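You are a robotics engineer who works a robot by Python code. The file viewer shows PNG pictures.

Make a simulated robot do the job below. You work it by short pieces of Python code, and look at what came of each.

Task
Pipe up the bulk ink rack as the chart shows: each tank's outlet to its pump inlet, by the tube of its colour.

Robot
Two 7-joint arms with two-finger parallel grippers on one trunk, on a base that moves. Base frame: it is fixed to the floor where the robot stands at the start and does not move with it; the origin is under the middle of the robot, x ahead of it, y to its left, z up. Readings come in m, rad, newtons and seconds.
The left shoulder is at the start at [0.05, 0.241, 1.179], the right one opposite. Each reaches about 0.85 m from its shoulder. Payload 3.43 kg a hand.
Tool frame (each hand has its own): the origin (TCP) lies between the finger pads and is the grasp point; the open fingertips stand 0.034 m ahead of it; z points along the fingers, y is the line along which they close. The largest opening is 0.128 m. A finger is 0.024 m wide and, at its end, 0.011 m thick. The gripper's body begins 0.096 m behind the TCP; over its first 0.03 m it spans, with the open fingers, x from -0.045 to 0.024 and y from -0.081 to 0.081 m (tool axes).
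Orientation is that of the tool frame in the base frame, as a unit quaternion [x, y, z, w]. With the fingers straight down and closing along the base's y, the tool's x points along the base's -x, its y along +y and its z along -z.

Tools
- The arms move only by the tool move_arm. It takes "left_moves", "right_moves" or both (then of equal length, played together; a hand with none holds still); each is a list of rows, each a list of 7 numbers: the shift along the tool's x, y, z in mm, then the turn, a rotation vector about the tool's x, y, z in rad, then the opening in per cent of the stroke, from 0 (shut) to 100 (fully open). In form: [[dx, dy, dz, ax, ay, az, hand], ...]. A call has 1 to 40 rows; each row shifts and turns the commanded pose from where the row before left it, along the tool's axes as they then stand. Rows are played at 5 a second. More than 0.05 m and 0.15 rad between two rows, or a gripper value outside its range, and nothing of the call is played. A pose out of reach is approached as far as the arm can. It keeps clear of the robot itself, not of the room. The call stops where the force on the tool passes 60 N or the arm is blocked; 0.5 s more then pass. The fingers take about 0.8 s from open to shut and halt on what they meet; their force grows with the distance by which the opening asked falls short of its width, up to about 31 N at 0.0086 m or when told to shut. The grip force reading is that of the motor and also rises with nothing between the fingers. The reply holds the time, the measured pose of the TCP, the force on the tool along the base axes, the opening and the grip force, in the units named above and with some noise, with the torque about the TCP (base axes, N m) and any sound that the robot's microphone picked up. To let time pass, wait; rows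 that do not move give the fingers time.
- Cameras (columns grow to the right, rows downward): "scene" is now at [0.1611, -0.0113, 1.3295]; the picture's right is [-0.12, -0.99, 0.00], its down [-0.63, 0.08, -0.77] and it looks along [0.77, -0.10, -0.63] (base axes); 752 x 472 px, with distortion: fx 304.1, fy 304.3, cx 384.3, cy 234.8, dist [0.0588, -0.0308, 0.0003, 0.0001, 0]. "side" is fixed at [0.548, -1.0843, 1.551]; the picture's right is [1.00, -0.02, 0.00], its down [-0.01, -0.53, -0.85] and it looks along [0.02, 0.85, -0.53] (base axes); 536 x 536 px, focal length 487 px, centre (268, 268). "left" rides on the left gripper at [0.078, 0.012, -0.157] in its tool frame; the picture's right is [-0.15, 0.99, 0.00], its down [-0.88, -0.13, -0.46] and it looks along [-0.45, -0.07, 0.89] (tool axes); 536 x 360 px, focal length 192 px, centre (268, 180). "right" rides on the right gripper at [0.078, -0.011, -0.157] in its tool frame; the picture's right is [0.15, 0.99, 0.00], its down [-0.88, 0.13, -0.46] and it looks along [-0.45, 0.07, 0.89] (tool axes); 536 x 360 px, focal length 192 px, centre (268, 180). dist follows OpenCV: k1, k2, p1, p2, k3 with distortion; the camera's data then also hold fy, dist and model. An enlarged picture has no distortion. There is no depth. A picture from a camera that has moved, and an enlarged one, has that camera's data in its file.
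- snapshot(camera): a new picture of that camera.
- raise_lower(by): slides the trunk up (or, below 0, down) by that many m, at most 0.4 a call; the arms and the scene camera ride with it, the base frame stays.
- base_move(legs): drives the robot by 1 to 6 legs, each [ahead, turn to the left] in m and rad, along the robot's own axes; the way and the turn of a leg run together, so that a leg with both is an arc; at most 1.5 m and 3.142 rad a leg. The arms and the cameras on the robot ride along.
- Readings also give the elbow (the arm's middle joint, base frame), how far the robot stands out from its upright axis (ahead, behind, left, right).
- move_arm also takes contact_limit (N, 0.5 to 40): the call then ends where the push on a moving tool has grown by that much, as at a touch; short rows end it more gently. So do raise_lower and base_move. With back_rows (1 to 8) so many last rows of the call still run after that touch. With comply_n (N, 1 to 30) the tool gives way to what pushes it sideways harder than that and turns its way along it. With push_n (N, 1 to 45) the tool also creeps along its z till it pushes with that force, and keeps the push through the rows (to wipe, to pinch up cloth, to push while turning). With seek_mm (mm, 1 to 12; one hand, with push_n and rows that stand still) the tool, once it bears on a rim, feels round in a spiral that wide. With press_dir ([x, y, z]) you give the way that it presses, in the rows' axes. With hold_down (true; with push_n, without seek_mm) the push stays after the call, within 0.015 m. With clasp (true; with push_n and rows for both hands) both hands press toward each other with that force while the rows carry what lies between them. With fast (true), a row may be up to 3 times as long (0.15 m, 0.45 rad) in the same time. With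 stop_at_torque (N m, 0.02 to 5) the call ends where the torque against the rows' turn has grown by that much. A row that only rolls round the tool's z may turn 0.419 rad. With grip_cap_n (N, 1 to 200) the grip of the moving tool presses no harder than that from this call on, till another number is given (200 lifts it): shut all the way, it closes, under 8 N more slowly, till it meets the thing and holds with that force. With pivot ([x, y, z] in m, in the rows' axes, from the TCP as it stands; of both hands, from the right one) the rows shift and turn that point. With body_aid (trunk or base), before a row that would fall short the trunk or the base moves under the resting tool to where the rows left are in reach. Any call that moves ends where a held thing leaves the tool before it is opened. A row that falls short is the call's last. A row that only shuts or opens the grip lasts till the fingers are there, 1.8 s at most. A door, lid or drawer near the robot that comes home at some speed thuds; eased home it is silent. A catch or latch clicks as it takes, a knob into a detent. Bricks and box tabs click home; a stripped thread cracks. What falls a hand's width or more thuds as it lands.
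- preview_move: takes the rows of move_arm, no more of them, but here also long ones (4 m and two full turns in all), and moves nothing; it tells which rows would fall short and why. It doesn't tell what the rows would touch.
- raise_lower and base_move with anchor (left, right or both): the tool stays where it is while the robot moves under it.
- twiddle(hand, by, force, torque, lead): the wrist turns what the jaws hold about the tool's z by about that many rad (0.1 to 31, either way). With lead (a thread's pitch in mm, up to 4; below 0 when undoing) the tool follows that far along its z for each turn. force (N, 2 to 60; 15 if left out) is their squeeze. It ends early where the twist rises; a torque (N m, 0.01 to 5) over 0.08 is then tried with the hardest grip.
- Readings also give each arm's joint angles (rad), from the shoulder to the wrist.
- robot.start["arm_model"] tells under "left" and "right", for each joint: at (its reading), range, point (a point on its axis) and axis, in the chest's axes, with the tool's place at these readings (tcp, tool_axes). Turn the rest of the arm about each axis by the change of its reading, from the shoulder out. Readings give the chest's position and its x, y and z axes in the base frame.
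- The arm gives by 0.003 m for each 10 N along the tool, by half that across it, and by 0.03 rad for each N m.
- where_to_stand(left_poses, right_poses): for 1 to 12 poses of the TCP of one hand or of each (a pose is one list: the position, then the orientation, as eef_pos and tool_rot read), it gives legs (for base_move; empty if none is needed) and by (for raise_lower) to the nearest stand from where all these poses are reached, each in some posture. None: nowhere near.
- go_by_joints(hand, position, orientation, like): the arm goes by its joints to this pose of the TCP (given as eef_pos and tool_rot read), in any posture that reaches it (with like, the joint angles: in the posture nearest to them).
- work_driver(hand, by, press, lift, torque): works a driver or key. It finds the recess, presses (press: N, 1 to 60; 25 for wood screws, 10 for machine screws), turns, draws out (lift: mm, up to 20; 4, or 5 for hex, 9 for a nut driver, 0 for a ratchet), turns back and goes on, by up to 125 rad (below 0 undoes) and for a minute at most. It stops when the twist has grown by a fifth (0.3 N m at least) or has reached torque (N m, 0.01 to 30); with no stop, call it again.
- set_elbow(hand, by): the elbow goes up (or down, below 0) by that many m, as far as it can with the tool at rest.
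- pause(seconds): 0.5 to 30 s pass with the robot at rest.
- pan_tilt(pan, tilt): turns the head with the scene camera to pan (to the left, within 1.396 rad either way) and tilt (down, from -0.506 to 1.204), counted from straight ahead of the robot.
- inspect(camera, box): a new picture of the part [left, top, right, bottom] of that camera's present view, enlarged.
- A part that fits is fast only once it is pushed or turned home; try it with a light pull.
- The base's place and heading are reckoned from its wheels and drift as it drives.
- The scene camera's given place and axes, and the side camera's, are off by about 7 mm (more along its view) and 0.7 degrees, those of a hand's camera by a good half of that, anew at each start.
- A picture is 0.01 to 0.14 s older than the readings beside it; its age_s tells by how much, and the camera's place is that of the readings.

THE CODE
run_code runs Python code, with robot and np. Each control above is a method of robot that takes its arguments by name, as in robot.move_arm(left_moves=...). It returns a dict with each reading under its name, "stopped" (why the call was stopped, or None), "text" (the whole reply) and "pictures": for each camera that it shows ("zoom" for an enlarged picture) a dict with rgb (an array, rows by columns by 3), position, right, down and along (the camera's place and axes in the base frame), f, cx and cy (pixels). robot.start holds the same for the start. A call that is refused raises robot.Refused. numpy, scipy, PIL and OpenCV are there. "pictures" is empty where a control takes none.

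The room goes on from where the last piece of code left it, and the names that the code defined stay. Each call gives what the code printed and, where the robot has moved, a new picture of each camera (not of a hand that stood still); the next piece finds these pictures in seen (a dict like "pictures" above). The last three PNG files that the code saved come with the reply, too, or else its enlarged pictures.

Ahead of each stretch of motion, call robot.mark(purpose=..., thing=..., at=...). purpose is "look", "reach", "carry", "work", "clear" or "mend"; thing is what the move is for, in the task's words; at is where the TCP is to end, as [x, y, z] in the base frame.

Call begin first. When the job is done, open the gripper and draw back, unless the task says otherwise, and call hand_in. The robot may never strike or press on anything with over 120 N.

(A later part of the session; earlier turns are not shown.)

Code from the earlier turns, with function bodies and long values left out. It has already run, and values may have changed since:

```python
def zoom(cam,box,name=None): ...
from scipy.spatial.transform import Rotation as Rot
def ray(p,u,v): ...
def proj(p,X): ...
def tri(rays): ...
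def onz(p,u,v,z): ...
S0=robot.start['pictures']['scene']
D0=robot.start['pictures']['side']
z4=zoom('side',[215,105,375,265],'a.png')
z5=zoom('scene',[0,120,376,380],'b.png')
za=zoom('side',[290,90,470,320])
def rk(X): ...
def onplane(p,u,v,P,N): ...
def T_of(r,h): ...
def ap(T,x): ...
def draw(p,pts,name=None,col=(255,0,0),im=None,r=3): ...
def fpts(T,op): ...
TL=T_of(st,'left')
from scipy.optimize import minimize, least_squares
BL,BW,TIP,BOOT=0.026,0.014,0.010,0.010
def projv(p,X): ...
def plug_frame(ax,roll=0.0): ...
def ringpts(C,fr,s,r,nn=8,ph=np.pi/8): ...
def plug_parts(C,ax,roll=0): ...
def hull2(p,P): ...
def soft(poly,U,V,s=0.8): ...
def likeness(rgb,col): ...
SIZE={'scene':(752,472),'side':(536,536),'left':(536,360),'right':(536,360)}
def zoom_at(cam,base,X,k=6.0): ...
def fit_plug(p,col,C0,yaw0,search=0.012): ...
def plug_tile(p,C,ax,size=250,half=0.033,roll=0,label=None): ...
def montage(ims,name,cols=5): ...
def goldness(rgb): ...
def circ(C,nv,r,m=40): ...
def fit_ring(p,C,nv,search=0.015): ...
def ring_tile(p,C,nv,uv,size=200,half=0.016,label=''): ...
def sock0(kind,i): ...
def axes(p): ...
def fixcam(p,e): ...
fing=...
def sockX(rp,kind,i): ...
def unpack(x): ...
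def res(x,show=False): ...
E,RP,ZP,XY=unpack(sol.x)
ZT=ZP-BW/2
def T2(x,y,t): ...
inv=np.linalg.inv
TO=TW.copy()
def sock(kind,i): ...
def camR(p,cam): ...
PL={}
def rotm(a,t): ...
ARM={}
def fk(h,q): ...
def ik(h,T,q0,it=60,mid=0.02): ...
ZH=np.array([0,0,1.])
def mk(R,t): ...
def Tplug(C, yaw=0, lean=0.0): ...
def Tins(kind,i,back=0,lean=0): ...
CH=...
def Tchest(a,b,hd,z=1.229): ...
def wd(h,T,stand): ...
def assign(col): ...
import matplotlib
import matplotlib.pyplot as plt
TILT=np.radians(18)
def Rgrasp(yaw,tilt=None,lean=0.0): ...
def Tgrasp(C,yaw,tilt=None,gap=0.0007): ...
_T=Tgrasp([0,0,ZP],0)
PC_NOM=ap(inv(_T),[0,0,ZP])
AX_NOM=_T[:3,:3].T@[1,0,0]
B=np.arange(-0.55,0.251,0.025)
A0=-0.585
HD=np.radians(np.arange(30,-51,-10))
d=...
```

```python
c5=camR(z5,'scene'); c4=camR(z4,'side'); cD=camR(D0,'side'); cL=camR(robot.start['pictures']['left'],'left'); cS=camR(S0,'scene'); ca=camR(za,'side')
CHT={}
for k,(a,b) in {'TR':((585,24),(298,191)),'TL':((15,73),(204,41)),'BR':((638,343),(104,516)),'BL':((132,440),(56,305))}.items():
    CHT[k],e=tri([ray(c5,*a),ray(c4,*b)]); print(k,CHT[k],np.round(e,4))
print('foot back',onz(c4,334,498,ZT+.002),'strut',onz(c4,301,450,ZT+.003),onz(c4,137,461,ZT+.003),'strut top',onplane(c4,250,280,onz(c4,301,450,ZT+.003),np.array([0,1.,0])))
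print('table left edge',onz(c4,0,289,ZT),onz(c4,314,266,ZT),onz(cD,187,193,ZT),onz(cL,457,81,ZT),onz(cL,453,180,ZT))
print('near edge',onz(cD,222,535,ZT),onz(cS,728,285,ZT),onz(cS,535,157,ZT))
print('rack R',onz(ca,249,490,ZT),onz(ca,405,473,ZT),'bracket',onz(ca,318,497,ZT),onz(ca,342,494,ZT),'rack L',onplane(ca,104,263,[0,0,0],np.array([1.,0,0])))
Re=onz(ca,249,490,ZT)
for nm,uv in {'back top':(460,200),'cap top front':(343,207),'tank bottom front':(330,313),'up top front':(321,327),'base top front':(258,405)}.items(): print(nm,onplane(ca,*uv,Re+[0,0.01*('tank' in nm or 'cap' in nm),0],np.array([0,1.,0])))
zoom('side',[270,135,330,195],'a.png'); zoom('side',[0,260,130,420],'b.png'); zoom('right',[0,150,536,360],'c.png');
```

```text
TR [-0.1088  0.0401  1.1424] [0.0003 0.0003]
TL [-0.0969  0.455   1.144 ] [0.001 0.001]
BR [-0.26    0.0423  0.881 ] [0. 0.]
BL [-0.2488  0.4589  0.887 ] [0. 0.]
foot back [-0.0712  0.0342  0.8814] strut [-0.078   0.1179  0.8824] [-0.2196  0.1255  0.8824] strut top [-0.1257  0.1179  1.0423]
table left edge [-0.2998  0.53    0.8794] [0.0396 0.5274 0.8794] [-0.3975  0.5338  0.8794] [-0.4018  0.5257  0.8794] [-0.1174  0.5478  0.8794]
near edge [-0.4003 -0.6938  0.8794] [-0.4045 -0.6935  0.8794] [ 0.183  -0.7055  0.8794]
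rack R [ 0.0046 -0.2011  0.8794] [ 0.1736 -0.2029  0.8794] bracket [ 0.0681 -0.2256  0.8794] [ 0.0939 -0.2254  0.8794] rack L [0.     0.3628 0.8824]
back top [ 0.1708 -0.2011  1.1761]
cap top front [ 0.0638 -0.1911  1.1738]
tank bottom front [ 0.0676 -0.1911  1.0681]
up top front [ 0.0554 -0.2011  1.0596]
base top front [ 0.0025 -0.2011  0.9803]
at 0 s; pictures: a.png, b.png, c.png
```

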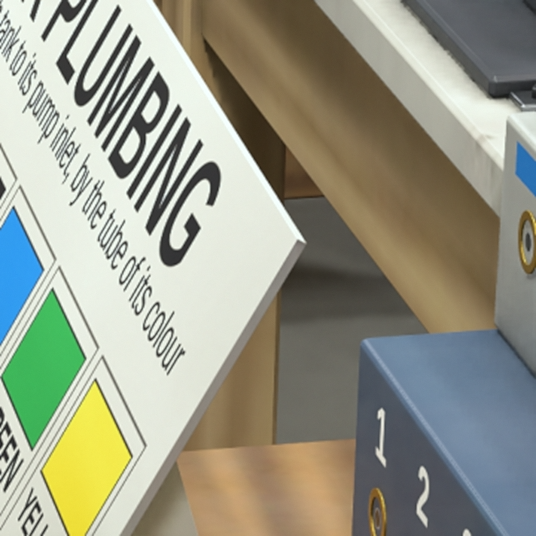

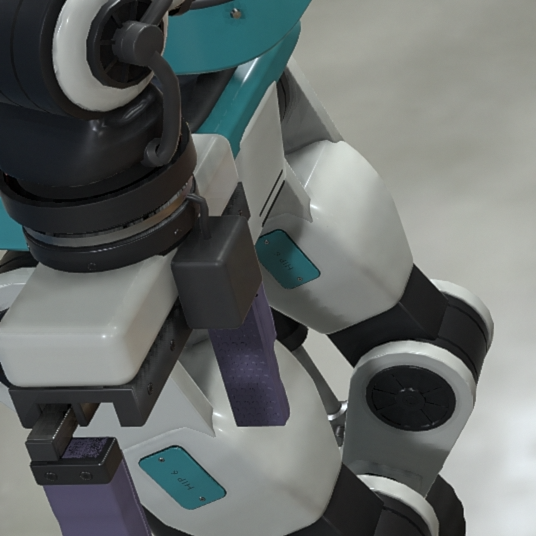

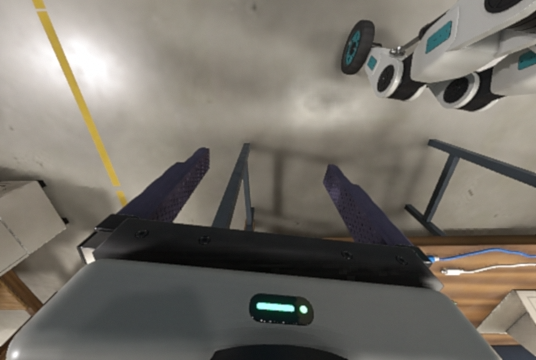

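```python
from scipy.interpolate import PchipInterpolator
from scipy.spatial.transform import Slerp
HANDS=('left','right'); last=robot.start; OPEN={'left':100.,'right':100.}
def cur(h): return inv(TO)@T_of(last,h)
def chest():
    T=np.eye(4); T[:3,:3]=np.array(last['chest axes']).T; T[:3,3]=last['chest position']; return inv(TO)@T
def stand():
    x,y,t=last['robot x, y, heading']; T=inv(TO)@T2(x,y,t); return np.array([T[0,3],T[1,3],np.arctan2(T[1,0],T[0,0])])
def qnow(h): return np.array(last[h+'_joint angles'])
def rang(A,B): return Rot.from_matrix(A[:3,:3].T@B[:3,:3]).magnitude()
def plan(W,v=0.04,w=0.13,ramp=3,start=None):
    """W: hand -> list of (pose, opening); all lists equally long"""
    P={h:[((start or {}).get(h,cur(h)),OPEN[h])]+[(T,o) for T,o in W[h]] for h in W}; K=len(next(iter(P.values())))
    seg=[max(max(np.linalg.norm(P[h][k+1][0][:3,3]-P[h][k][0][:3,3])/v,rang(P[h][k][0],P[h][k+1][0])/w) for h in P)+1e-3 for k in range(K-1)]
    kn=np.r_[0,np.cumsum(seg)]; s=np.linspace(0,kn[-1],400); F={}
    for h in P:
        Q=np.array([Rot.from_matrix(T[:3,:3]).as_quat() for T,_ in P[h]])
        for k in range(1,K):
            if Q[k]@Q[k-1]<0: Q[k]*=-1
        F[h]=(PchipInterpolator(kn,np.array([T[:3,3] for T,_ in P[h]])),PchipInterpolator(kn,Q),np.array([o for _,o in P[h]],float))
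    m=np.zeros(len(s)-1)
    for h in F:
        R=Rot.from_quat(F[h][1](s)); m=np.maximum(m,np.maximum(np.linalg.norm(np.diff(F[h][0](s),axis=0),axis=1)/v,(R[:-1].inv()*R[1:]).magnitude()/w))
    c=np.r_[0,np.cumsum(m+1e-9)]; L=c[-1]; N=1
    while True:
        sp=np.minimum(1,np.minimum(np.arange(1,N+1),np.arange(N,0,-1))/(ramp+0.0)) if ramp>1 else np.ones(N)
        if sp.sum()>=L: break
        N+=1
    ss=np.interp(np.cumsum(sp)/sp.sum()*L,c,s)
    return {h:[(P[h][0][0],P[h][0][1])]+[(mk(Rot.from_quat(F[h][1](x)).as_matrix(),F[h][0](x)),float(np.interp(x,kn,F[h][2]))) for x in ss] for h in F}
def rows_of(tr):
    out=[]
    for (A,_),(Bq,o) in zip(tr[:-1],tr[1:]):
        D=inv(A)@Bq; out.append([*map(float,D[:3,3]*1000),*map(float,Rot.from_matrix(D[:3,:3]).as_rotvec()),float(np.clip(o,0,100))])
    return out
def show(r,short=False):
    print('t',r['clock'],'stopped:',r['stopped'],'stand',stand()*[1,1,57.296],'chest z',r['chest position'][2])
    for h in HANDS: print(' ',h,cur(h)[:3,3],'F',inv(TO)[:3,:3]@r[h+'_ft_force'],'M',inv(TO)[:3,:3]@r[h+'_ft_torque'],'open',r[h+'_opening'],'grip',r[h+'_finger_force'],'' if short else f"q {qnow(h).round(2)} elbow {ap(inv(TO),r[h+'_elbow']).round(3)}")
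    for ln in r['text'].split('\n'):
        if ln.split(':')[0] not in r: print('  >',ln)
def run(tr,quiet=False,**kw):
    global last
    R={h:rows_of(tr[h]) for h in tr}; N=len(next(iter(R.values()))); nch=(N+39)//40; step=-(-N//nch)
    for i in range(0,N,step):
        last=robot.move_arm(**{h+'_moves':R[h][i:i+step] for h in R},**kw)
        for h in R: OPEN[h]=R[h][i:i+step][-1][6]
        if last['stopped']: break
    if not quiet: show(last)
    return last
def preview(tr):
    R={h:rows_of(tr[h]) for h in tr}; N=len(next(iter(R.values())))
    if N>40:
        idx=np.unique(np.linspace(0,N,41).round().astype(int)); R={h:rows_of([tr[h][i] for i in idx]) for h in tr}
    r=robot.preview_move(**{h+'_moves':R[h] for h in R}); print('preview',N,'rows:',r['text']); return r
def mark(purpose,thing,X): robot.mark(purpose=purpose,thing=thing,at=[float(x) for x in ap(TO,X)])
# clearance model (rack frame)
BOX={'base':([0,-0.203,0.88],[0.175,0.371,0.982]),'upper':([0.05,-0.203,0.88],[0.175,0.371,1.063]),'tanks':([0.061,-0.195,0.88],[0.175,0.363,1.178]),'back':([0.155,-0.203,0.88],[0.175,0.371,1.18]),'table':([-0.402,-0.706,0.83],[0.185,0.532,ZT])}
def boxd(P,lo,hi):
    d=np.maximum(np.array(lo)-P,P-np.array(hi)); return np.linalg.norm(np.maximum(d,0),axis=1)+np.minimum(d.max(1),0)
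def grid(lo,hi,nn): return np.stack(np.meshgrid(*[np.linspace(a,b,k) for a,b,k in zip(lo,hi,nn)]),-1).reshape(-1,3)
GP=np.vstack([grid([-.045,-.02,-.15],[.024,.02,-.096],(3,3,3)),grid([-.026,-.064,-.15],[.024,.064,-.096],(3,7,3)),grid([.06,-.028,-.178],[.102,.028,-.14],(3,3,3)),grid([-.035,-.035,-.2],[.035,.035,-.15],(3,3,2))])
cy_=np.radians(-1.6); TCH0=mk(rotm(ZH,cy_),[-0.1005,0.2485,1.142]); TCH=TCH0.copy()   # middle of the chart's top edge
DS=np.array([-0.5,0,-0.866]); CHP=np.array([DS*s+[0,y,0] for s in np.linspace(0,0.297,16) for y in np.linspace(-.21,.21,22)]+[[x,y,-0.26] for x in np.linspace(-.15,.04,8) for y in np.linspace(-.21,.21,12)])
from scipy.spatial import cKDTree
def armpts(h,T,Pj,op):
    t=np.linspace(0,1,8)[:,None]; y=op*0.00064
    fg=np.array([[x,s*(y+d),z] for x in(-.012,.012) for s in(-1,1) for d in(0,.014) for z in(-.09,-.05,-.01,.02)])
    G=np.vstack([GP,fg])@T[:3,:3].T+T[:3,3]
    return np.vstack([Pj[1]+t*(Pj[3]-Pj[1]),Pj[3]+t*(Pj[5]-Pj[3]),G]),np.r_[np.full(8,.055),np.full(7,.047),.056,np.zeros(len(G))]
def check(tr,Tc=None,q0=None,chart=True,verbose=True):
    Tc=chest() if Tc is None else Tc; out={}; pts={}; tree=cKDTree(CHP@TCH[:3,:3].T+TCH[:3,3])
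    for h in tr:
        q=(q0 or {}).get(h,qnow(h)); Q=[];errs=[];cl={}; pts[h]=[]
        for k,(T,o) in enumerate(tr[h]):
            q,e,P=ik(h,inv(Tc)@T,q,it=14 if k else 40); P=P@Tc[:3,:3].T+Tc[:3,3]; Q.append(q);errs.append(e); A,r=armpts(h,T,P,o); pts[h].append((A,r))
            ds={nm:boxd(A,*b)-r for nm,b in BOX.items() if nm!='table'}
            if chart: ds['chart']=tree.query(A)[0]-r
            for nm,d in ds.items():
                if d.min()<cl.get(nm,(9,))[0]: cl[nm]=(round(float(d.min()),3),k,int(d.argmin()))
        Q=np.array(Q); mg=np.minimum(Q-ARM[h]['rng'][:,0],ARM[h]['rng'][:,1]-Q).min(0); out[h]=Q[-1]
        if verbose: print(h,len(Q)-1,'rows; err %.4f'%max(errs),'margins',mg.round(2),'end',Q[-1].round(2),'elbow',P[3].round(2),{k:v for k,v in cl.items() if v[0]<0.06})
    if len(tr)==2 and verbose:
        dd=[(np.linalg.norm(A[:,None]-Bq[None],axis=2)-ra[:,None]-rb[None]).min() for (A,ra),(Bq,rb) in zip(pts['left'],pts['right'])]; print('arm-arm %.3f at %d'%(min(dd),np.argmin(dd)))
    return out
def Gchart(phi,depth=0.018):
    z=np.cos(phi)*DS+np.sin(phi)*np.array([0,-1.,0]); x=np.cos(phi)*np.array([0,1.,0])+np.sin(phi)*DS
    return mk(np.stack([x,np.cross(z,x),z],1),DS*depth)
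def shift(T,d): T=T.copy(); T[:3,3]+=d; return T
def back(T,d): return shift(T,-d*T[:3,2])
TPK=mk(rotm(ZH,np.pi/2),[-0.225,0.515,1.142])
for stn in [(-0.60,0.08,np.radians(0)),(-0.60,0.07,np.radians(8)),(-0.62,0.09,np.radians(0))]:
  for phi in (15,25,35):
    G=Gchart(np.radians(phi)); Tc=Tchest(*stn); T0=Tc@inv(Tchest(0,0,0,1.179))@TL
    Tg=TCH0@G; mid=mk(rotm(ZH,0.6),[-0.17,0.40,1.19])@G
    tr=plan({'left':[(back(Tg,0.08),40),(Tg,40),(shift(Tg,[0,0,.035]),0),(mid,0),(shift(TPK@G,[0,0,.03]),0),(TPK@G,0)]},start={'left':T0})
    print(np.round(stn,2),phi,end=' '); check(tr,Tc,chart=False)
```

```text
[-0.6   0.08  0.  ] 15 left 31 rows; err 0.1569 margins [0.65 0.49 0.72 0.15 0.45 0.02 1.5 ] end [ 1.64  1.7  -1.33  1.8   2.11 -1.53  0.24] elbow [-0.57  0.63  1.23] {'tanks': (0.055, 15, 105)}
[-0.6   0.08  0.  ] 25 left 31 rows; err 0.1441 margins [0.65 0.59 0.82 0.16 0.46 0.02 1.5 ] end [ 1.57  1.84 -1.3   1.94  2.1  -1.31  0.23] elbow [-0.61  0.62  1.23] {'tanks': (0.054, 15, 104)}
[-0.6   0.08  0.  ] 35 left 31 rows; err 0.0605 margins [0.65 0.59 0.98 0.44 0.47 0.02 1.5 ] end [ 1.57  1.98 -1.35  2.07  2.08 -1.09  0.21] elbow [-0.65  0.61  1.23] {'tanks': (0.054, 15, 101)}
[-0.6   0.07  0.14] 15 left 32 rows; err 0.1348 margins [0.65 0.36 0.76 0.13 0.5  0.02 1.5 ] end [ 1.65  1.46 -1.36  1.68  2.09 -1.52  0.22] elbow [-0.57  0.63  1.24] {'tanks': (0.055, 16, 105)}
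[-0.6   0.07  0.14] 25 left 32 rows; err 0.1358 margins [0.65 0.41 0.93 0.05 0.52 0.02 1.5 ] end [ 1.52  1.59 -1.25  1.83  2.07 -1.31  0.23] elbow [-0.62  0.62  1.23] {'tanks': (0.054, 16, 104)}
[-0.6   0.07  0.14] 35 left 32 rows; err 0.1278 margins [0.65 0.48 1.06 0.04 0.52 0.02 1.5 ] end [ 1.37  1.73 -1.18  1.97  2.08 -1.05  0.21] elbow [-0.66  0.62  1.24] {'tanks': (0.054, 15, 105)}
[-0.62  0.09  0.  ] 15 left 31 rows; err 0.1363 margins [0.65 0.48 0.77 0.18 0.5  0.02 1.5 ] end [ 1.65  1.64 -1.34  1.78  2.09 -1.51  0.27] elbow [-0.57  0.64  1.23] {'tanks': (0.055, 15, 105)}
[-0.62  0.09  0.  ] 25 left 31 rows; err 0.1455 margins [0.65 0.51 0.89 0.02 0.51 0.02 1.5 ] end [ 1.55  1.78 -1.28  1.92  2.08 -1.29  0.27] elbow [-0.61  0.64  1.24] {'tanks': (0.054, 15, 104)}
[-0.62  0.09  0.  ] 35 left 31 rows; err 0.1205 margins [0.65 0.64 1.03 0.13 0.52 0.02 1.5 ] end [ 1.5   1.91 -1.3   2.06  2.06 -1.05  0.26] elbow [-0.66  0.63  1.24] {'tanks': (0.054, 15, 101)}
at 0 s; pictures: none, as the robot has not moved
```

```python
def ik(h,T,q0,it=60,mid=0.02):
    m=ARM[h]; q=np.array(q0,float); lo,hi=m['rng'][:,0]+0.02,m['rng'][:,1]-0.02; c=(lo+hi)/2; w=(hi-lo)/2; c=c.copy()
    for k in range(it):
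        Tq,P,A=fk(h,q); e=np.r_[T[:3,3]-Tq[:3,3],0.25*Rot.from_matrix(T[:3,:3]@Tq[:3,:3].T).as_rotvec()]
        J=np.vstack([np.cross(A,Tq[:3,3]-P).T,0.25*A.T]); free=np.ones(7); g=-((q-c)/w)**7*mid*10 if k<it-5 else np.zeros(7); g[3]=0
        for _ in range(3):
            Jf=J*free; Jp=Jf.T@inv(Jf@Jf.T+5e-5*np.eye(6)); dq=(Jp@e+(np.eye(7)-Jp@Jf)@g)*free
            bad=((q<=lo+1e-6)&(dq<0))|((q>=hi-1e-6)&(dq>0))
            if not bad.any(): break
            free[bad]=0
        dq*=min(1,0.25/(np.abs(dq).max()+1e-9)); q=np.clip(q+dq,lo,hi)
    Tq,P,A=fk(h,q); err=np.linalg.norm(T[:3,3]-Tq[:3,3])+0.25*Rot.from_matrix(T[:3,:3]@Tq[:3,:3].T).magnitude()
    return q,err,P
for stn in [(-0.59,0.10,np.radians(-15)),(-0.59,0.08,np.radians(-20)),(-0.59,0.10,np.radians(-9))]:
  for phi in (25,35):
    G=Gchart(np.radians(phi),0.008); Tc=Tchest(*stn); T0=Tc@inv(Tchest(0,0,0,1.179))@TL
    Tg=TCH0@G; mid=mk(rotm(ZH,0.6),[-0.17,0.40,1.18])@G
    tr=plan({'left':[(shift(Tg,[-0.0,0,0.07]),70),(Tg,40),(shift(Tg,[0,0,.03]),0),(mid,0),(shift(TPK@G,[0,0,.03]),0),(TPK@G,0)]},start={'left':T0})
    print(np.round(stn,2),phi,end=' '); check(tr,Tc,chart=False)
```

```text
[-0.59  0.1  -0.26] 25 left 29 rows; err 0.0000 margins [0.59 0.27 0.91 0.45 0.42 0.07 1.54] end [ 1.76  2.3  -1.31  2.06  2.11 -1.49  0.22] elbow [-0.6  0.6  1.2] {'tanks': (0.058, 14, 103)}
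[-0.59  0.1  -0.26] 35 left 29 rows; err 0.0000 margins [0.59 0.15 1.07 0.34 0.43 0.14 1.54] end [ 1.97  2.41 -1.38  2.17  2.   -1.45  0.26] elbow [-0.62  0.59  1.15] {'tanks': (0.057, 14, 103)}
[-0.59  0.08 -0.35] 25 left 28 rows; err 0.0000 margins [0.59 0.15 0.85 0.53 0.42 0.03 1.54] end [ 1.81  2.42 -1.29  1.99  2.1  -1.6   0.15] elbow [-0.59  0.57  1.18] {}
[-0.59  0.08 -0.35] 35 left 29 rows; err 0.0000 margins [0.59 0.05 1.07 0.43 0.41 0.12 1.54] end [ 2.06  2.51 -1.32  2.09  1.98 -1.61  0.19] elbow [-0.59  0.55  1.12] {}
[-0.59  0.1  -0.16] 25 left 30 rows; err 0.0000 margins [0.59 0.44 0.93 0.46 0.42 0.05 1.54] end [ 1.72  2.13 -1.33  2.05  2.1  -1.42  0.26] elbow [-0.6   0.62  1.21] {}
[-0.59  0.1  -0.16] 35 left 30 rows; err 0.0000 margins [0.59 0.31 1.07 0.34 0.44 0.13 1.54] end [ 1.86  2.26 -1.42  2.17  2.03 -1.3   0.27] elbow [-0.64  0.61  1.18] {'tanks': (0.059, 15, 103)}
at 0 s; pictures: none, as the robot has not moved
```

```python
G=Gchart(np.radians(35),0.008)
mark('reach','the chart (it blocks the sockets)',(TCH0@G)[:3,3])
last=robot.raise_lower(by=0.05); show(last,True)
last=robot.base_move(legs=[[0.18,0.0]]); show(last)
print(last['text'])
```

```text
t 1.2 stopped: None stand [-0.7706  0.0796 -9.2833] chest z 1.2296
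  left [-0.467   0.0658  1.2892] F [-0.0304 -0.8057 -0.4   ] M [ 0.0099 -0.0016 -0.01  ] open 0.1281 grip 0.1 
  right [-0.6207 -0.518   1.0489] F [0.2296 0.1651 0.    ] M [0.0163 0.0379 0.02  ] open 0.1276 grip 0.0 
t 3.1 stopped: None stand [-0.5943  0.0503 -9.1114] chest z 1.2288
  left [-0.292   0.0393  1.2891] F [ 0.594  -0.7051 -0.1   ] M [-0.0066  0.0214 -0.04  ] open 0.1281 grip 0.1 q [ 2.13  0.27 -1.19  1.66  2.21 -1.98  1.63] elbow [-0.248  0.308  1.396]
  right [-0.4431 -0.5468  1.0502] F [-0.0161 -0.0987 -1.    ] M [ 0.0197 -0.0032  0.    ] open 0.1276 grip 0.1 q [2.   0.08 1.67 1.91 1.2  1.31 1.22] elbow [-0.315 -0.283  1.354]
clock: 3.1
left_eef_pos: [0.4803, 0.0364, 1.2891]
left_tool_rot: [-0.001, 1.0, 0.0, 0.0]
left_ft_force: [0.7, -0.6, -0.1]
left_ft_torque: [-0.01, 0.02, -0.04]
left_opening: 0.1281
left_finger_force: 0.1
left_joint angles: [2.128, 0.272, -1.194, 1.663, 2.21, -1.977, 1.634]
left_elbow: [0.4798, 0.3091, 1.3962]
right_eef_pos: [0.4257, -0.5664, 1.0502]
right_tool_rot: [-0.002, 1.0, -0.001, 0.0]
right_ft_force: [0.0, -0.1, -1.0]
right_ft_torque: [0.02, 0.0, 0.0]
right_opening: 0.1276
right_finger_force: 0.1
right_joint angles: [2.005, 0.084, 1.672, 1.909, 1.196, 1.309, 1.222]
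right_elbow: [0.5095, -0.2858, 1.3536]
trunk travel left (down, up): [-0.4, 0.001]
robot x, y, heading: [0.1801, -0.0015, 0.003]
stands out: [0.399, 0.28, 0.37, 0.648]
chest position: [0.178, -0.0, 1.2288]
chest axes: [[1.0, 0.001, -0.0004], [-0.001, 1.0, 0.0], [0.0004, 0.0, 1.0]]
head pan, tilt: [-0.124, 0.688]
at 3 s; pictures: scene, right, left, side
```

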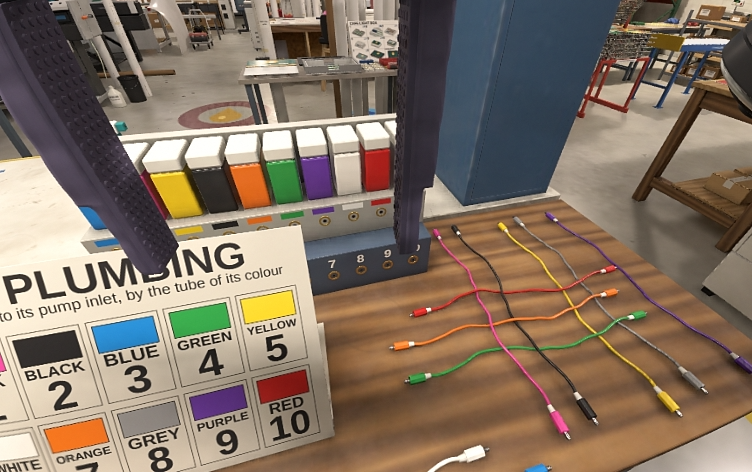

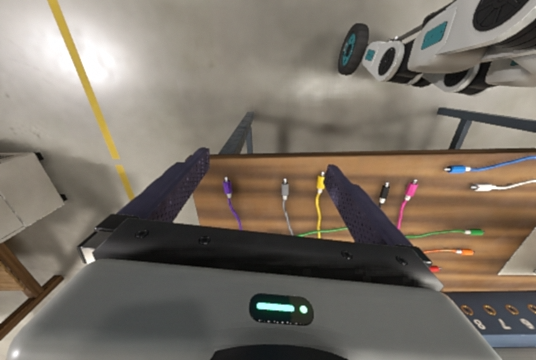

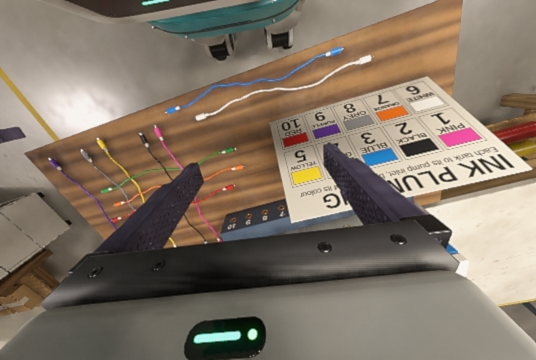

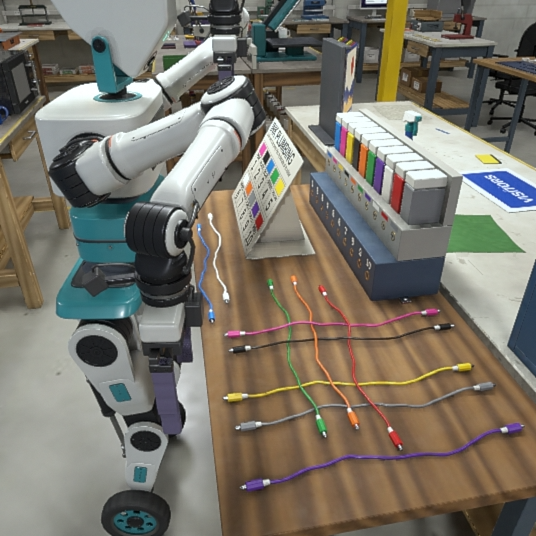

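```python
NX=np.array([1.,0,0]); LOG=[]
def raw_zoom(cam,base,X,k=6.0):
    return zoom_at(cam,camR(base,cam),X,k)
def inview(base,cam,X,m=12):
    q=camR(base,cam)
    if (np.array(X)-q['position'])@q['along']<0.05: return False
    u,v=proj(q,X); W,H=SIZE[cam]; return m<u<W-m and m<v<H-m
def snap(cam): return robot.snapshot(camera=cam)['pictures'][cam]
def see_socks(cam,socks,search=0.012,thr=0.25,base=None):
    base=base or snap(cam); out=[];tiles=[]
    for kind,i in socks:
        X=sock(kind,i)
        if not inview(base,cam,X): continue
        p=raw_zoom(cam,base,X,6.0 if cam in('scene','side') else 4.0); q=camR(p,cam); uv,s=fit_ring(q,X,NX,search)
        tiles.append(ring_tile(q,X,NX,uv,150,label=f'{cam} {kind}{i} {s:.2f}'))
        if s>thr: out.append((cam,p,X,uv,f'{kind}{i}'))
    return out,tiles
def see_plugs(cam,ks,search=0.008,base=None):
    base=base or snap(cam); out={};tiles=[]
    for k in ks:
        if not inview(base,cam,PL[k][0]): continue
        p=raw_zoom(cam,base,PL[k][0],6.0 if cam in('scene','side') else 4.0); q=camR(p,cam); C,y=fit_plug(q,k.split()[0],*PL[k],search)
        out[k]=(C,y,p,projv(q,C)); tiles.append(plug_tile(q,C,[np.cos(y),np.sin(y),0],150,label=cam+' '+k))
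    return out,tiles
def solve_TO(obs,pr=(0.02,0.02,0.03),pitch=0.003,apply=True):
    global TO
    T0=TO.copy(); Q=[camR(p,c) for c,p,_,_,_ in obs]
    def rs(x):
        D=T2(*x[:3]); r=[]
        for q,(c,p,X,uv,nm) in zip(Q,obs):
            qq=fixcam(q,np.array([0,0,0,x[3],0,0])) if c=='scene' else q
            r+=list((projv(qq,ap(D,X))-uv)/(q['f']/((X-q['position'])@q['along']))/0.0004)
        return np.r_[r,x[:3]/pr,x[3]/pitch]
    s=least_squares(rs,np.zeros(4),x_scale=0.001,loss='soft_l1')
    print('rack shift mm',(s.x[:2]*1e3).round(1),'deg %.2f'%np.degrees(s.x[2]),'pitch %.4f'%s.x[3],'res mm',{o[4]:(0.4*r).round(1).tolist() for o,r in zip(obs,s.fun[:-4].reshape(-1,2))})
    if apply: TO=T0@T2(*s.x[:3])
    return s.x
ob,t1=see_socks('scene',[('in',7),('in',8),('in',9),('out',7),('out',8),('out',9)])
pl,t2=see_plugs('scene',['green L','orange L','red L','pink near','yellow near','purple far','green R','yellow far'])
ob+= [('scene',p,PL[k][0],uv,k) for k,(C,y,p,uv) in pl.items()]
solve_TO(ob); LOG.append(('A',TO.copy(),ob)); print(stand())
ob2,t3=see_socks('right',[('in',7),('in',8),('in',9)],thr=0.1); pl2,t4=see_plugs('right',['purple near','grey near','pink near','blue R','white R','green L','orange L'],0.012)
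ob2+=[('right',p,PL[k][0],uv,k) for k,(C,y,p,uv) in pl2.items()]
ob3,t5=see_socks('left',[('in',7),('in',8),('in',9),('in',10)],thr=0.1); pl3,t6=see_plugs('left',['purple near','grey near','pink near','blue R','blue L','white L','white R','green L','orange L','red L'],0.012)
ob3+=[('left',p,PL[k][0],uv,k) for k,(C,y,p,uv) in pl3.items()]
for o in (ob2,ob3): solve_TO(o,apply=False)
LOG.append(('A',TO.copy(),ob2+ob3))
montage(t1+t2+t3+t4+t5+t6,'a.png',10)
Tg=TCH0@G
tr=plan({'left':[(shift(Tg,[0,0,0.07]),70),(Tg,40),(shift(Tg,[0,0,.03]),0),(mk(rotm(ZH,0.6),[-0.17,0.40,1.18])@G,0),(shift(TPK@G,[0,0,.03]),0),(TPK@G,0)]})
check(tr,chart=False); preview(tr);
```

```text
rack shift mm [-0.9  1.9] deg -0.00 pitch 0.0000 res mm {'in7': [-0.1, 0.0], 'in8': [-0.1, 0.0], 'in9': [-0.3, 0.1], 'out7': [-0.1, -0.1], 'out8': [-0.1, -0.0], 'out9': [-0.1, 0.0], 'green L': [0.1, 0.2], 'orange L': [0.2, -0.2], 'red L': [0.2, -0.2], 'pink near': [0.2, -0.1], 'yellow near': [-0.1, -0.1], 'purple far': [0.2, 0.1], 'green R': [-0.3, 0.0], 'yellow far': [0.3, 0.0]}
[-0.5934  0.0484 -0.1589]
rack shift mm [-0.5  2.3] deg 0.22 pitch 0.0000 res mm {'in7': [-0.9, -0.6], 'in8': [-0.8, -0.7], 'purple near': [-0.8, 0.4], 'grey near': [-0.3, 0.2], 'pink near': [1.3, 0.3], 'blue R': [1.4, 0.5], 'white R': [0.2, -0.2], 'green L': [0.8, 0.1], 'orange L': [0.1, -0.1]}
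rack shift mm [-1.6  0.1] deg -0.12 pitch 0.0000 res mm {'in7': [0.5, 1.4], 'in8': [0.4, 1.3], 'in9': [0.2, 1.4], 'in10': [0.0, 1.3], 'purple near': [-2.0, 0.3], 'grey near': [-1.0, 0.1], 'pink near': [-0.9, -0.1], 'blue R': [-0.3, -0.5], 'blue L': [1.9, -0.8], 'white L': [2.4, -0.6], 'white R': [0.5, -0.3], 'green L': [-0.0, -0.1], 'orange L': [-0.3, 0.7], 'red L': [-0.4, 0.8]}
left 30 rows; err 0.0000 margins [0.59 0.33 1.03 0.53 0.41 0.06 1.54] end [ 1.85  2.23 -1.42  1.99  2.06 -1.36  0.12] elbow [-0.63  0.56  1.18] {}
preview 30 rows: every row is in reach
at 3 s; pictures: scene, side, a.png
```

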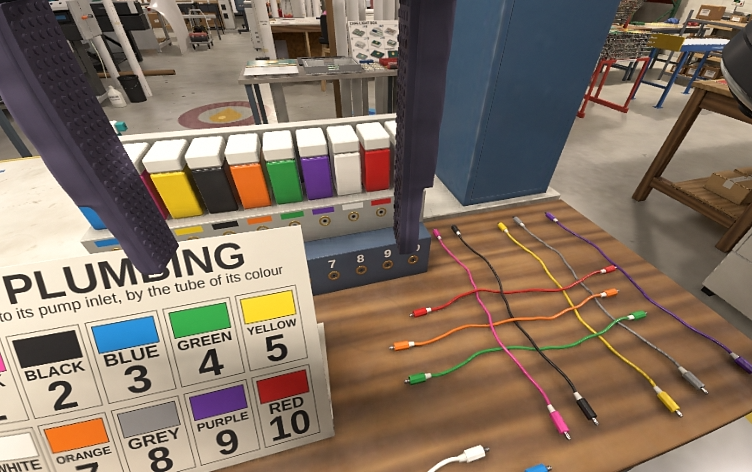

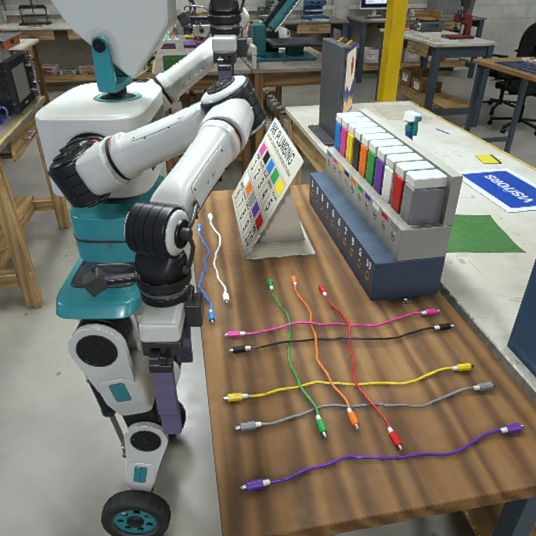

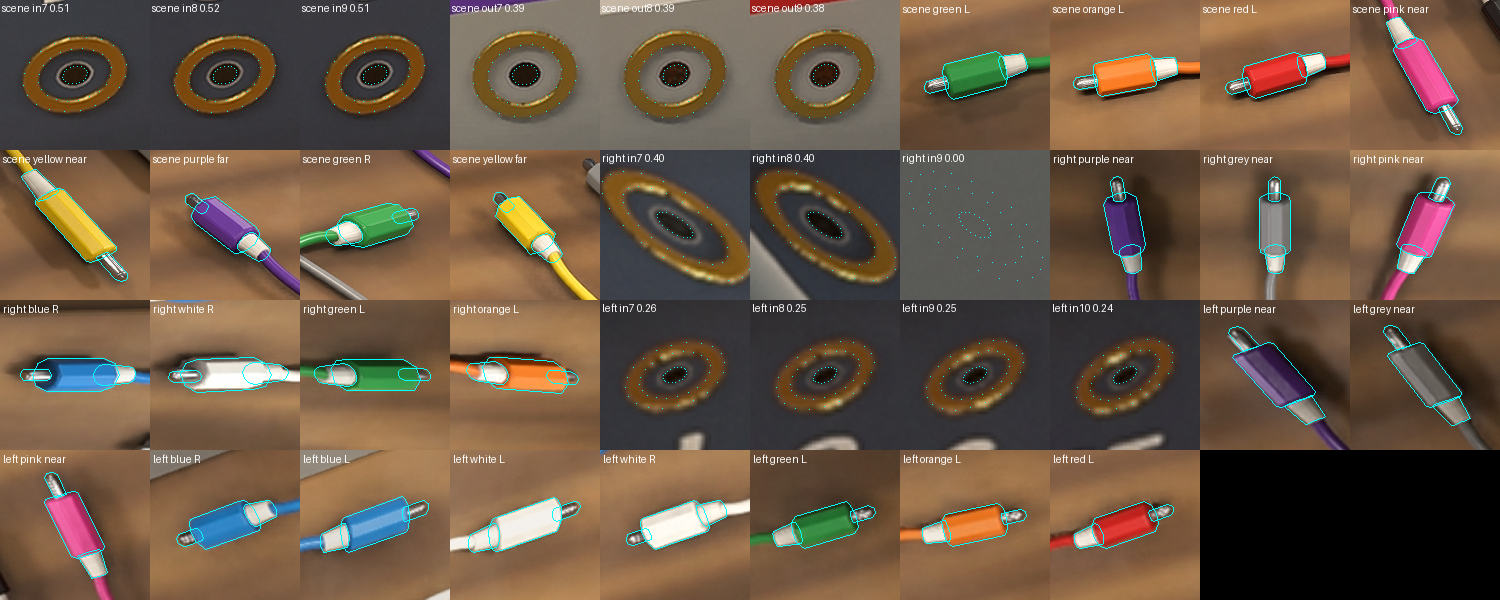

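```python
def refit_hand(h):
    data=[(p,ap(To,X),uv,0.0005) for _,To,ob in LOG for c,p,X,uv,nm in ob if c==h]
    def rs(e):
        r=list(e[:3]/0.006)+list(e[3:]/0.007)
        for c,p,X,uv,s in fing:
            if c==h: r+=list((projv(fixcam(p,e),X)-uv)/s)
        for p,X,uv,s in data:
            q=fixcam(p,e); r+=list((projv(q,X)-uv)/(q['f']/((X-q['position'])@q['along']))/s)
        return np.array(r)
    s=least_squares(rs,E[h],x_scale=0.001,loss='soft_l1'); print(h,E[h],'->',s.x,'finger res',s.fun[6:14].round(1),'rms',np.sqrt(np.mean(s.fun[14:]**2)).round(2)); E[h]=s.x
refit_hand('left'); refit_hand('right')
tr=plan({'left':[(shift(Tg,[0,0,0.085]),75),(shift(Tg,[0,0,0.05]),70)]})
check(tr)
mark('reach','the chart (it blocks the sockets)',Tg[:3,3])
run(tr);
```

```text
left [ 0.0079 -0.001   0.0087 -0.0009  0.0029  0.0016] -> [ 0.0079 -0.0017  0.007  -0.0057  0.0042  0.0004] finger res [ 1.  -1.3  2.2 -0.1 -2.5 -0.2 -1.9  0.6] rms 0.73
right [-0.0005 -0.0015 -0.0022  0.0001 -0.0004  0.0033] -> [-0.0005 -0.0004 -0.0029  0.0053 -0.0014  0.0066] finger res [ 1.3  1.   0.7  0.5 -0.5 -1.   0.1  1. ] rms 1.12
left 15 rows; err 0.0000 margins [0.59 0.73 1.02 0.76 0.4  0.03 1.54] end [ 1.81  0.93 -1.54  1.19  2.44 -1.91 -0.76] elbow [-0.28  0.48  1.28] {'chart': (0.025, 15, 178)}
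t 7.1 stopped: None stand [-0.593   0.0483 -9.1066] chest z 1.2322
  left [-0.1045  0.2492  1.1852] F [-0.4431 -0.2316  0.2   ] M [0.0246 0.0264 0.02  ] open 0.0901 grip 0.2 q [ 1.66  0.92 -1.31  1.19  2.34 -1.96 -0.7 ] elbow [-0.269  0.481  1.258]
  right [-0.442  -0.5488  1.0504] F [ 0.1129  0.6908 -0.2   ] M [-0.0312 -0.005   0.03  ] open 0.1276 grip 0.1 q [2.   0.09 1.68 1.91 1.2  1.3  1.22] elbow [-0.314 -0.285  1.36 ]
at 7 s; pictures: scene, left, side
```

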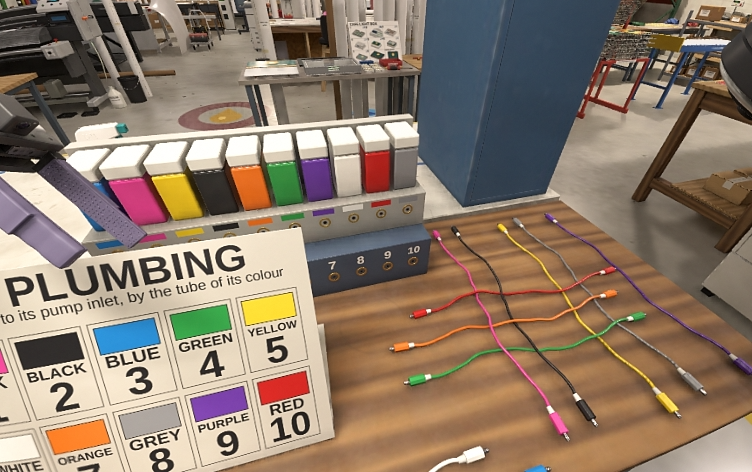

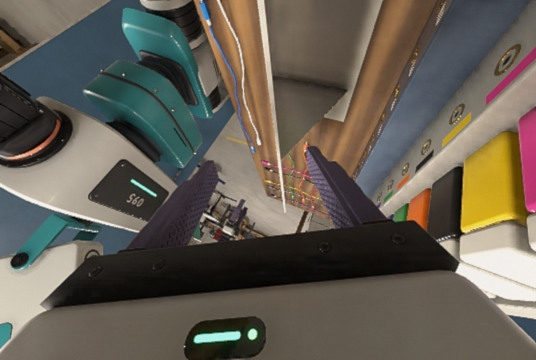

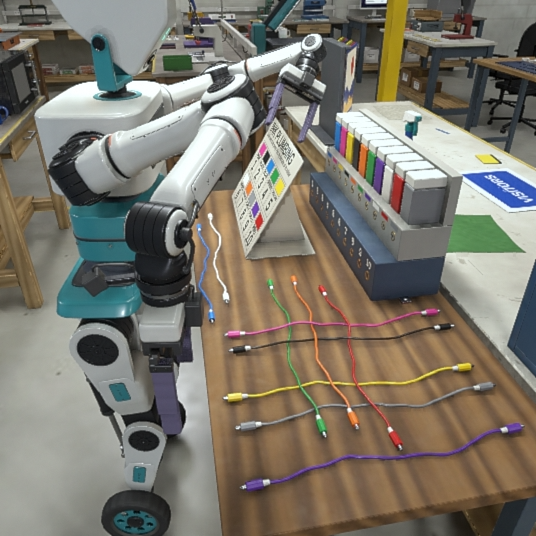

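```python
p=camR(zoom('left',[170,0,400,240]),'left')
pts=[ap(TCH0,[0,y,0]) for y in np.linspace(-.21,.1,12)]+[ap(TCH0,DS*s+[0,-.21,0]) for s in np.linspace(0,.297,8)]+[ap(TCH0,DS*0.297+[0,y,0]) for y in np.linspace(-.21,.1,8)]
draw(p,pts).resize((1072,720)).save('a.png')
```

```text
at 7 s; pictures: a.png
```

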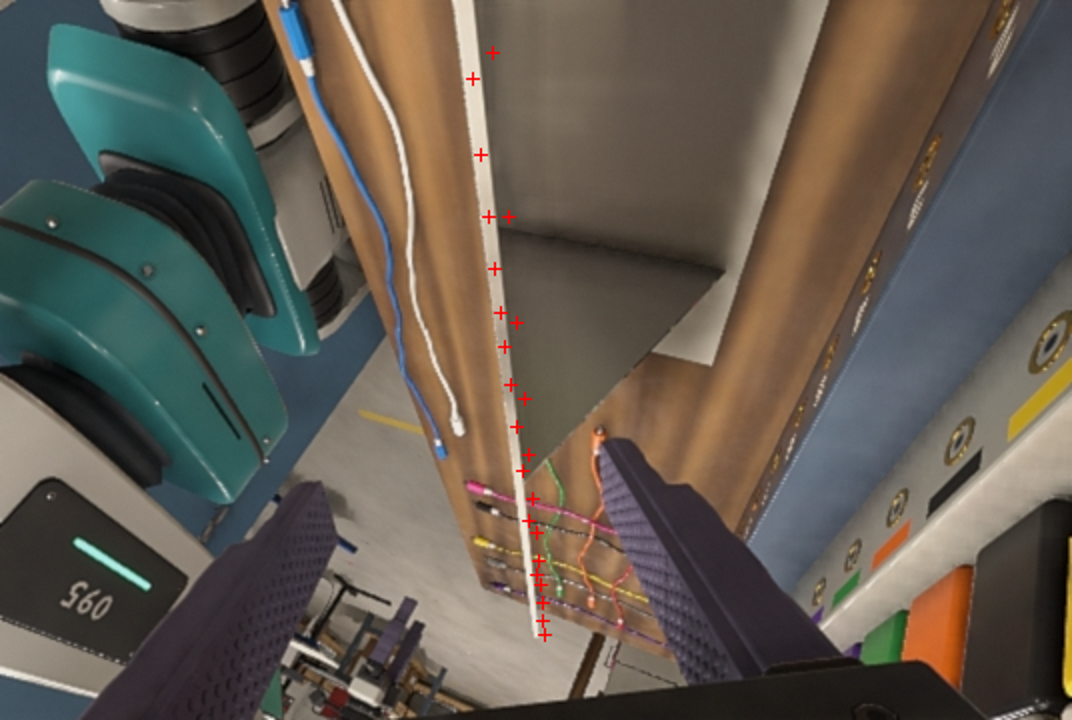

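```python
Tg=shift(TCH0@G,[-0.001,0,0])
tr=plan({'left':[(shift(Tg,[0,0,0.012]),45),(Tg,30)]},v=0.02,ramp=2)
tr['left']+=[(Tg,0)]
run(tr)
F_before=np.array(last['left_ft_force']);M_before=np.array(last['left_ft_torque'])
Gact=inv(TCH0)@cur('left'); Tchart_grip=cur('left').copy()
mark('carry','the chart, out of the way',(TPK@G)[:3,3])
T=cur('left'); tr={'left':[(T,0)]+[(shift(T,[0,0,d]),0) for d in (0.003,0.007,0.012,0.018)]}
run(tr,contact_limit=18);
```

```text
t 9.0 stopped: None stand [-0.5929  0.0484 -9.1066] chest z 1.2322
  left [-0.1041  0.2476  1.1348] F [ 0.856  -0.3425  1.2   ] M [-0.0892  0.1362 -0.12  ] open 0.0028 grip 31.0 q [ 1.58  0.96 -1.36  1.26  2.32 -1.86 -0.77] elbow [-0.275  0.491  1.237]
  right [-0.4418 -0.5488  1.0503] F [ 0.2619  0.3625 -0.2   ] M [0.0032 0.0197 0.02  ] open 0.1276 grip 0.1 q [2.   0.09 1.68 1.91 1.2  1.3  1.22] elbow [-0.314 -0.285  1.36 ]
t 10.3 stopped: None stand [-0.593   0.0483 -9.1066] chest z 1.2322
  left [-0.1058  0.2473  1.1541] F [ 0.4251  0.7412 -3.    ] M [-0.029  -0.1776  0.02  ] open 0.0027 grip 30.8 q [ 1.61  0.96 -1.34  1.25  2.32 -1.89 -0.74] elbow [-0.273  0.488  1.247]
  right [-0.4418 -0.5487  1.0505] F [ 0.4451 -0.3767 -0.3   ] M [-0.0016 -0.0099  0.    ] open 0.1276 grip 0.2 q [2.   0.09 1.68 1.91 1.2  1.3  1.22] elbow [-0.314 -0.285  1.36 ]
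at 10 s; pictures: scene, left, side
```

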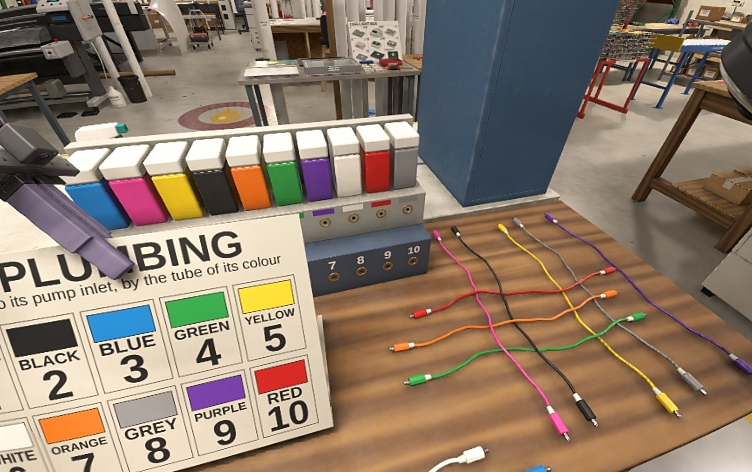

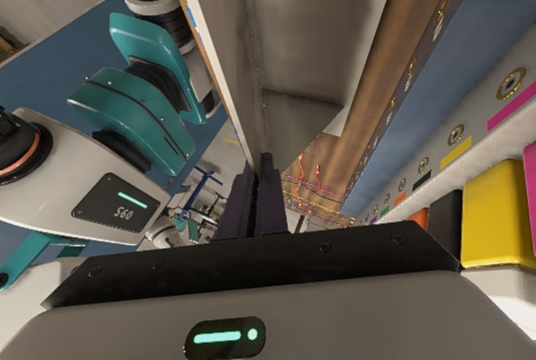

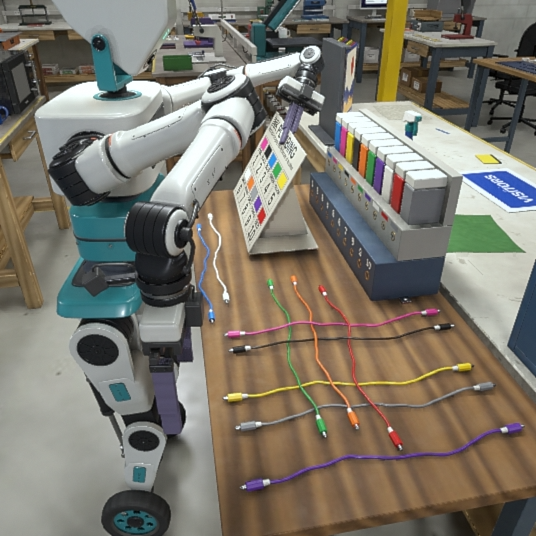

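```python
TCH=cur('left')@inv(Gact)
cor=np.array([[0,-.21,0],[0,.21,0],DS*0.3+[0,-.21,0],DS*0.3+[0,.21,0],[0.036,-.213,-0.261]])
p=camR(zoom('side',[215,105,375,265]),'side'); draw(p,[ap(TCH,c) for c in cor]).resize((900,900)).save('a.png')
TPK=mk(rotm(ZH,np.pi/2),[-0.228,0.522,1.142])
def Tch(a,b,deg,dz): return mk(rotm(ZH,np.radians(deg)),[a,b,1.142+dz])
Wc=[Tch(-0.135,0.30,10,0.04),Tch(-0.195,0.40,40,0.04),Tch(-0.228,0.49,75,0.04),Tch(-0.228,0.522,90,0.012)]
tr=plan({'left':[(w@Gact,0) for w in Wc]},v=0.03,w=0.1)
q=qnow('left'); Tc=chest()
for T,_ in tr['left'][::2]:
    Pc=CHP@(T@inv(Gact))[:3,:3].T+(T@inv(Gact))[:3,3]; q,e,P=ik('left',inv(Tc)@T,q,20); P=P@Tc[:3,:3].T+Tc[:3,3]; A,r=armpts('left',T,P,0)
    print('rack %.3f arm %.3f'%(boxd(Pc,*BOX['base']).min(),(cKDTree(Pc).query(A[:16])[0]-r[:16]).min()),P[3].round(2),end=' | ')
preview(tr);
```

```text
rack 0.058 arm 0.087 [-0.28  0.49  1.25] | rack 0.064 arm 0.082 [-0.3   0.52  1.26] | rack 0.056 arm 0.071 [-0.36  0.55  1.25] | rack 0.045 arm 0.064 [-0.42  0.58  1.24] | rack 0.034 arm 0.060 [-0.47  0.59  1.23] | rack 0.024 arm 0.059 [-0.52  0.59  1.23] | rack 0.018 arm 0.059 [-0.56  0.59  1.22] | rack 0.038 arm 0.061 [-0.59  0.58  1.21] | rack 0.040 arm 0.069 [-0.61  0.57  1.2 ] | rack 0.023 arm 0.085 [-0.63  0.56  1.19] | preview 19 rows: every row is in reach
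at 10 s; pictures: scene, side, a.png
```

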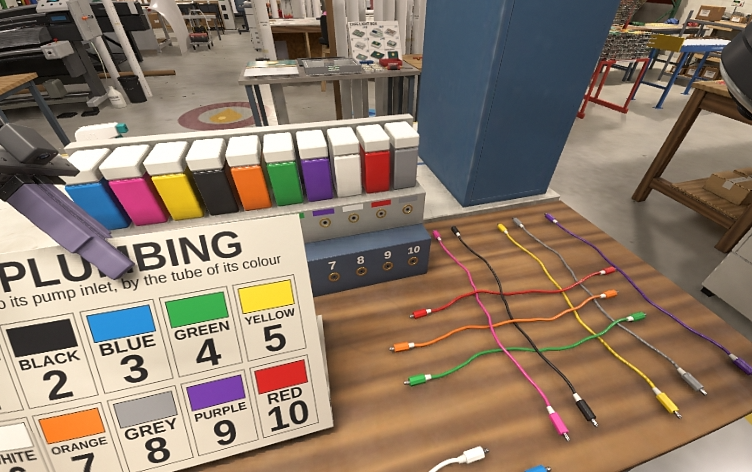

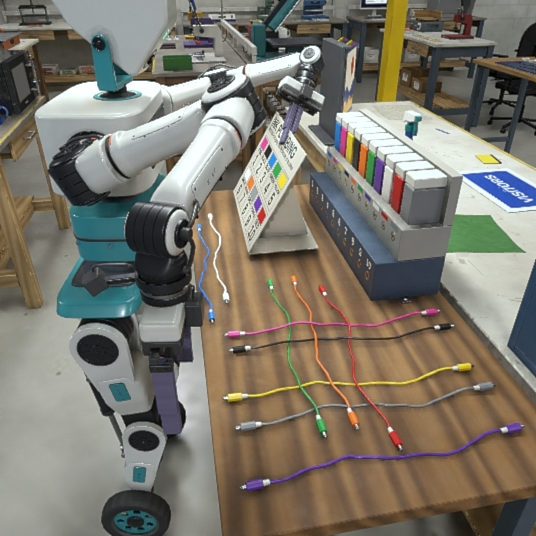

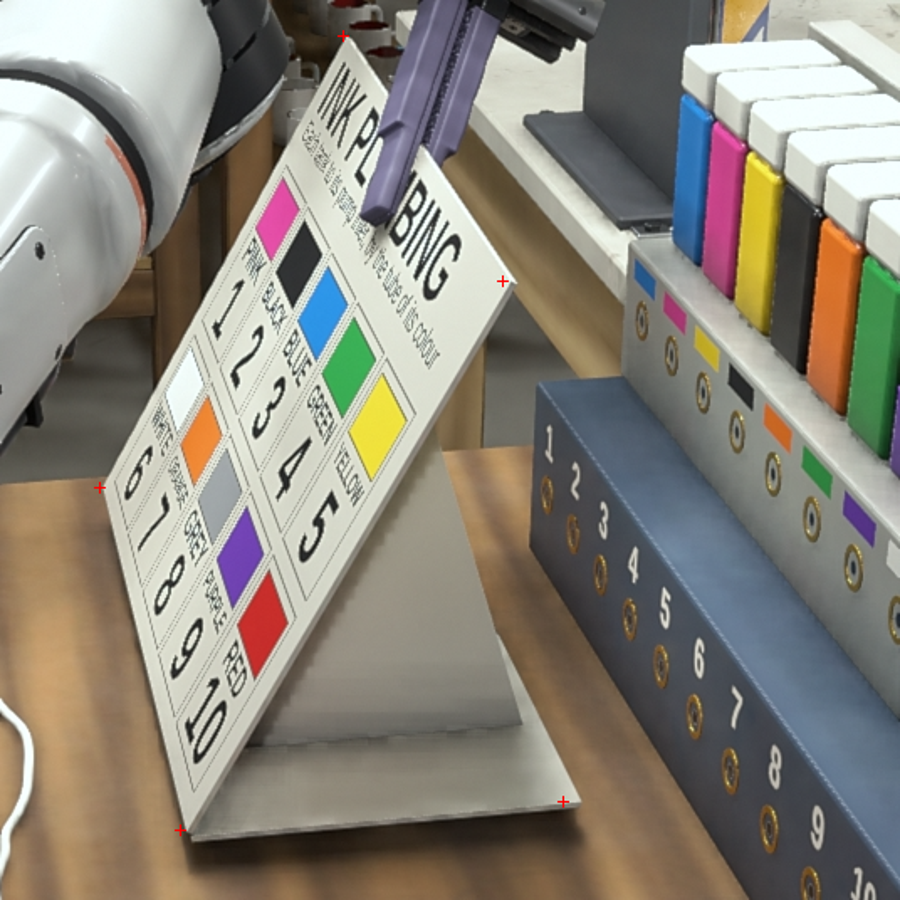

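```python
TPK=Tch(-0.228,0.53,90,0)
Wc=[Tch(-0.14,0.30,10,0.04),Tch(-0.205,0.40,40,0.04),Tch(-0.24,0.495,75,0.04),Tch(-0.228,0.53,90,0.014)]
tr=plan({'left':[(w@Gact,0) for w in Wc]},v=0.03,w=0.1)
mark('carry','the chart, out of the way',(TPK@Gact)[:3,3])
run(tr)
if not last['stopped']:
    T=cur('left'); run({'left':[(T,0)]+[(shift(T,[0,0,-d]),0) for d in (0.005,0.009,0.012,0.015,0.017)]},contact_limit=4)
```

```text
t 15.2 stopped: None stand [-0.593   0.0483 -9.1066] chest z 1.232
  left [-0.2274  0.5275  1.1488] F [-0.5941  0.705  -2.7   ] M [ 0.1809 -0.0093  0.    ] open 0.0027 grip 31.3 q [ 1.69  2.24 -1.33  1.92  2.15 -1.33  0.05] elbow [-0.639  0.56   1.215]
  right [-0.4419 -0.5487  1.0505] F [ 0.2658 -0.854  -0.6   ] M [ 0.005  -0.0312 -0.02  ] open 0.1276 grip 0.1 q [2.   0.08 1.68 1.91 1.2  1.31 1.22] elbow [-0.312 -0.286  1.358]
t 16.8 stopped: stopped in row 5 (left hand): the force on the tool changed by as much as was asked; the commanded pose now lies on the row's line, as far along as the tool got stand [-0.593   0.0483 -9.1066] chest z 1.2319
  left [-0.2259  0.5266  1.1363] F [ 0.6605 -0.9185 -1.9   ] M [ 0.1156 -0.1607 -0.02  ] open 0.0027 grip 30.6 q [ 1.7   2.25 -1.37  1.94  2.14 -1.3   0.03] elbow [-0.638  0.56   1.212]
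  right [-0.442  -0.5487  1.0504] F [-0.3083 -1.2669 -0.1   ] M [ 0.0066 -0.0214  0.    ] open 0.1276 grip 0.1 q [2.   0.08 1.68 1.91 1.2  1.31 1.22] elbow [-0.312 -0.286  1.358]
at 17 s; pictures: scene, left, side
```

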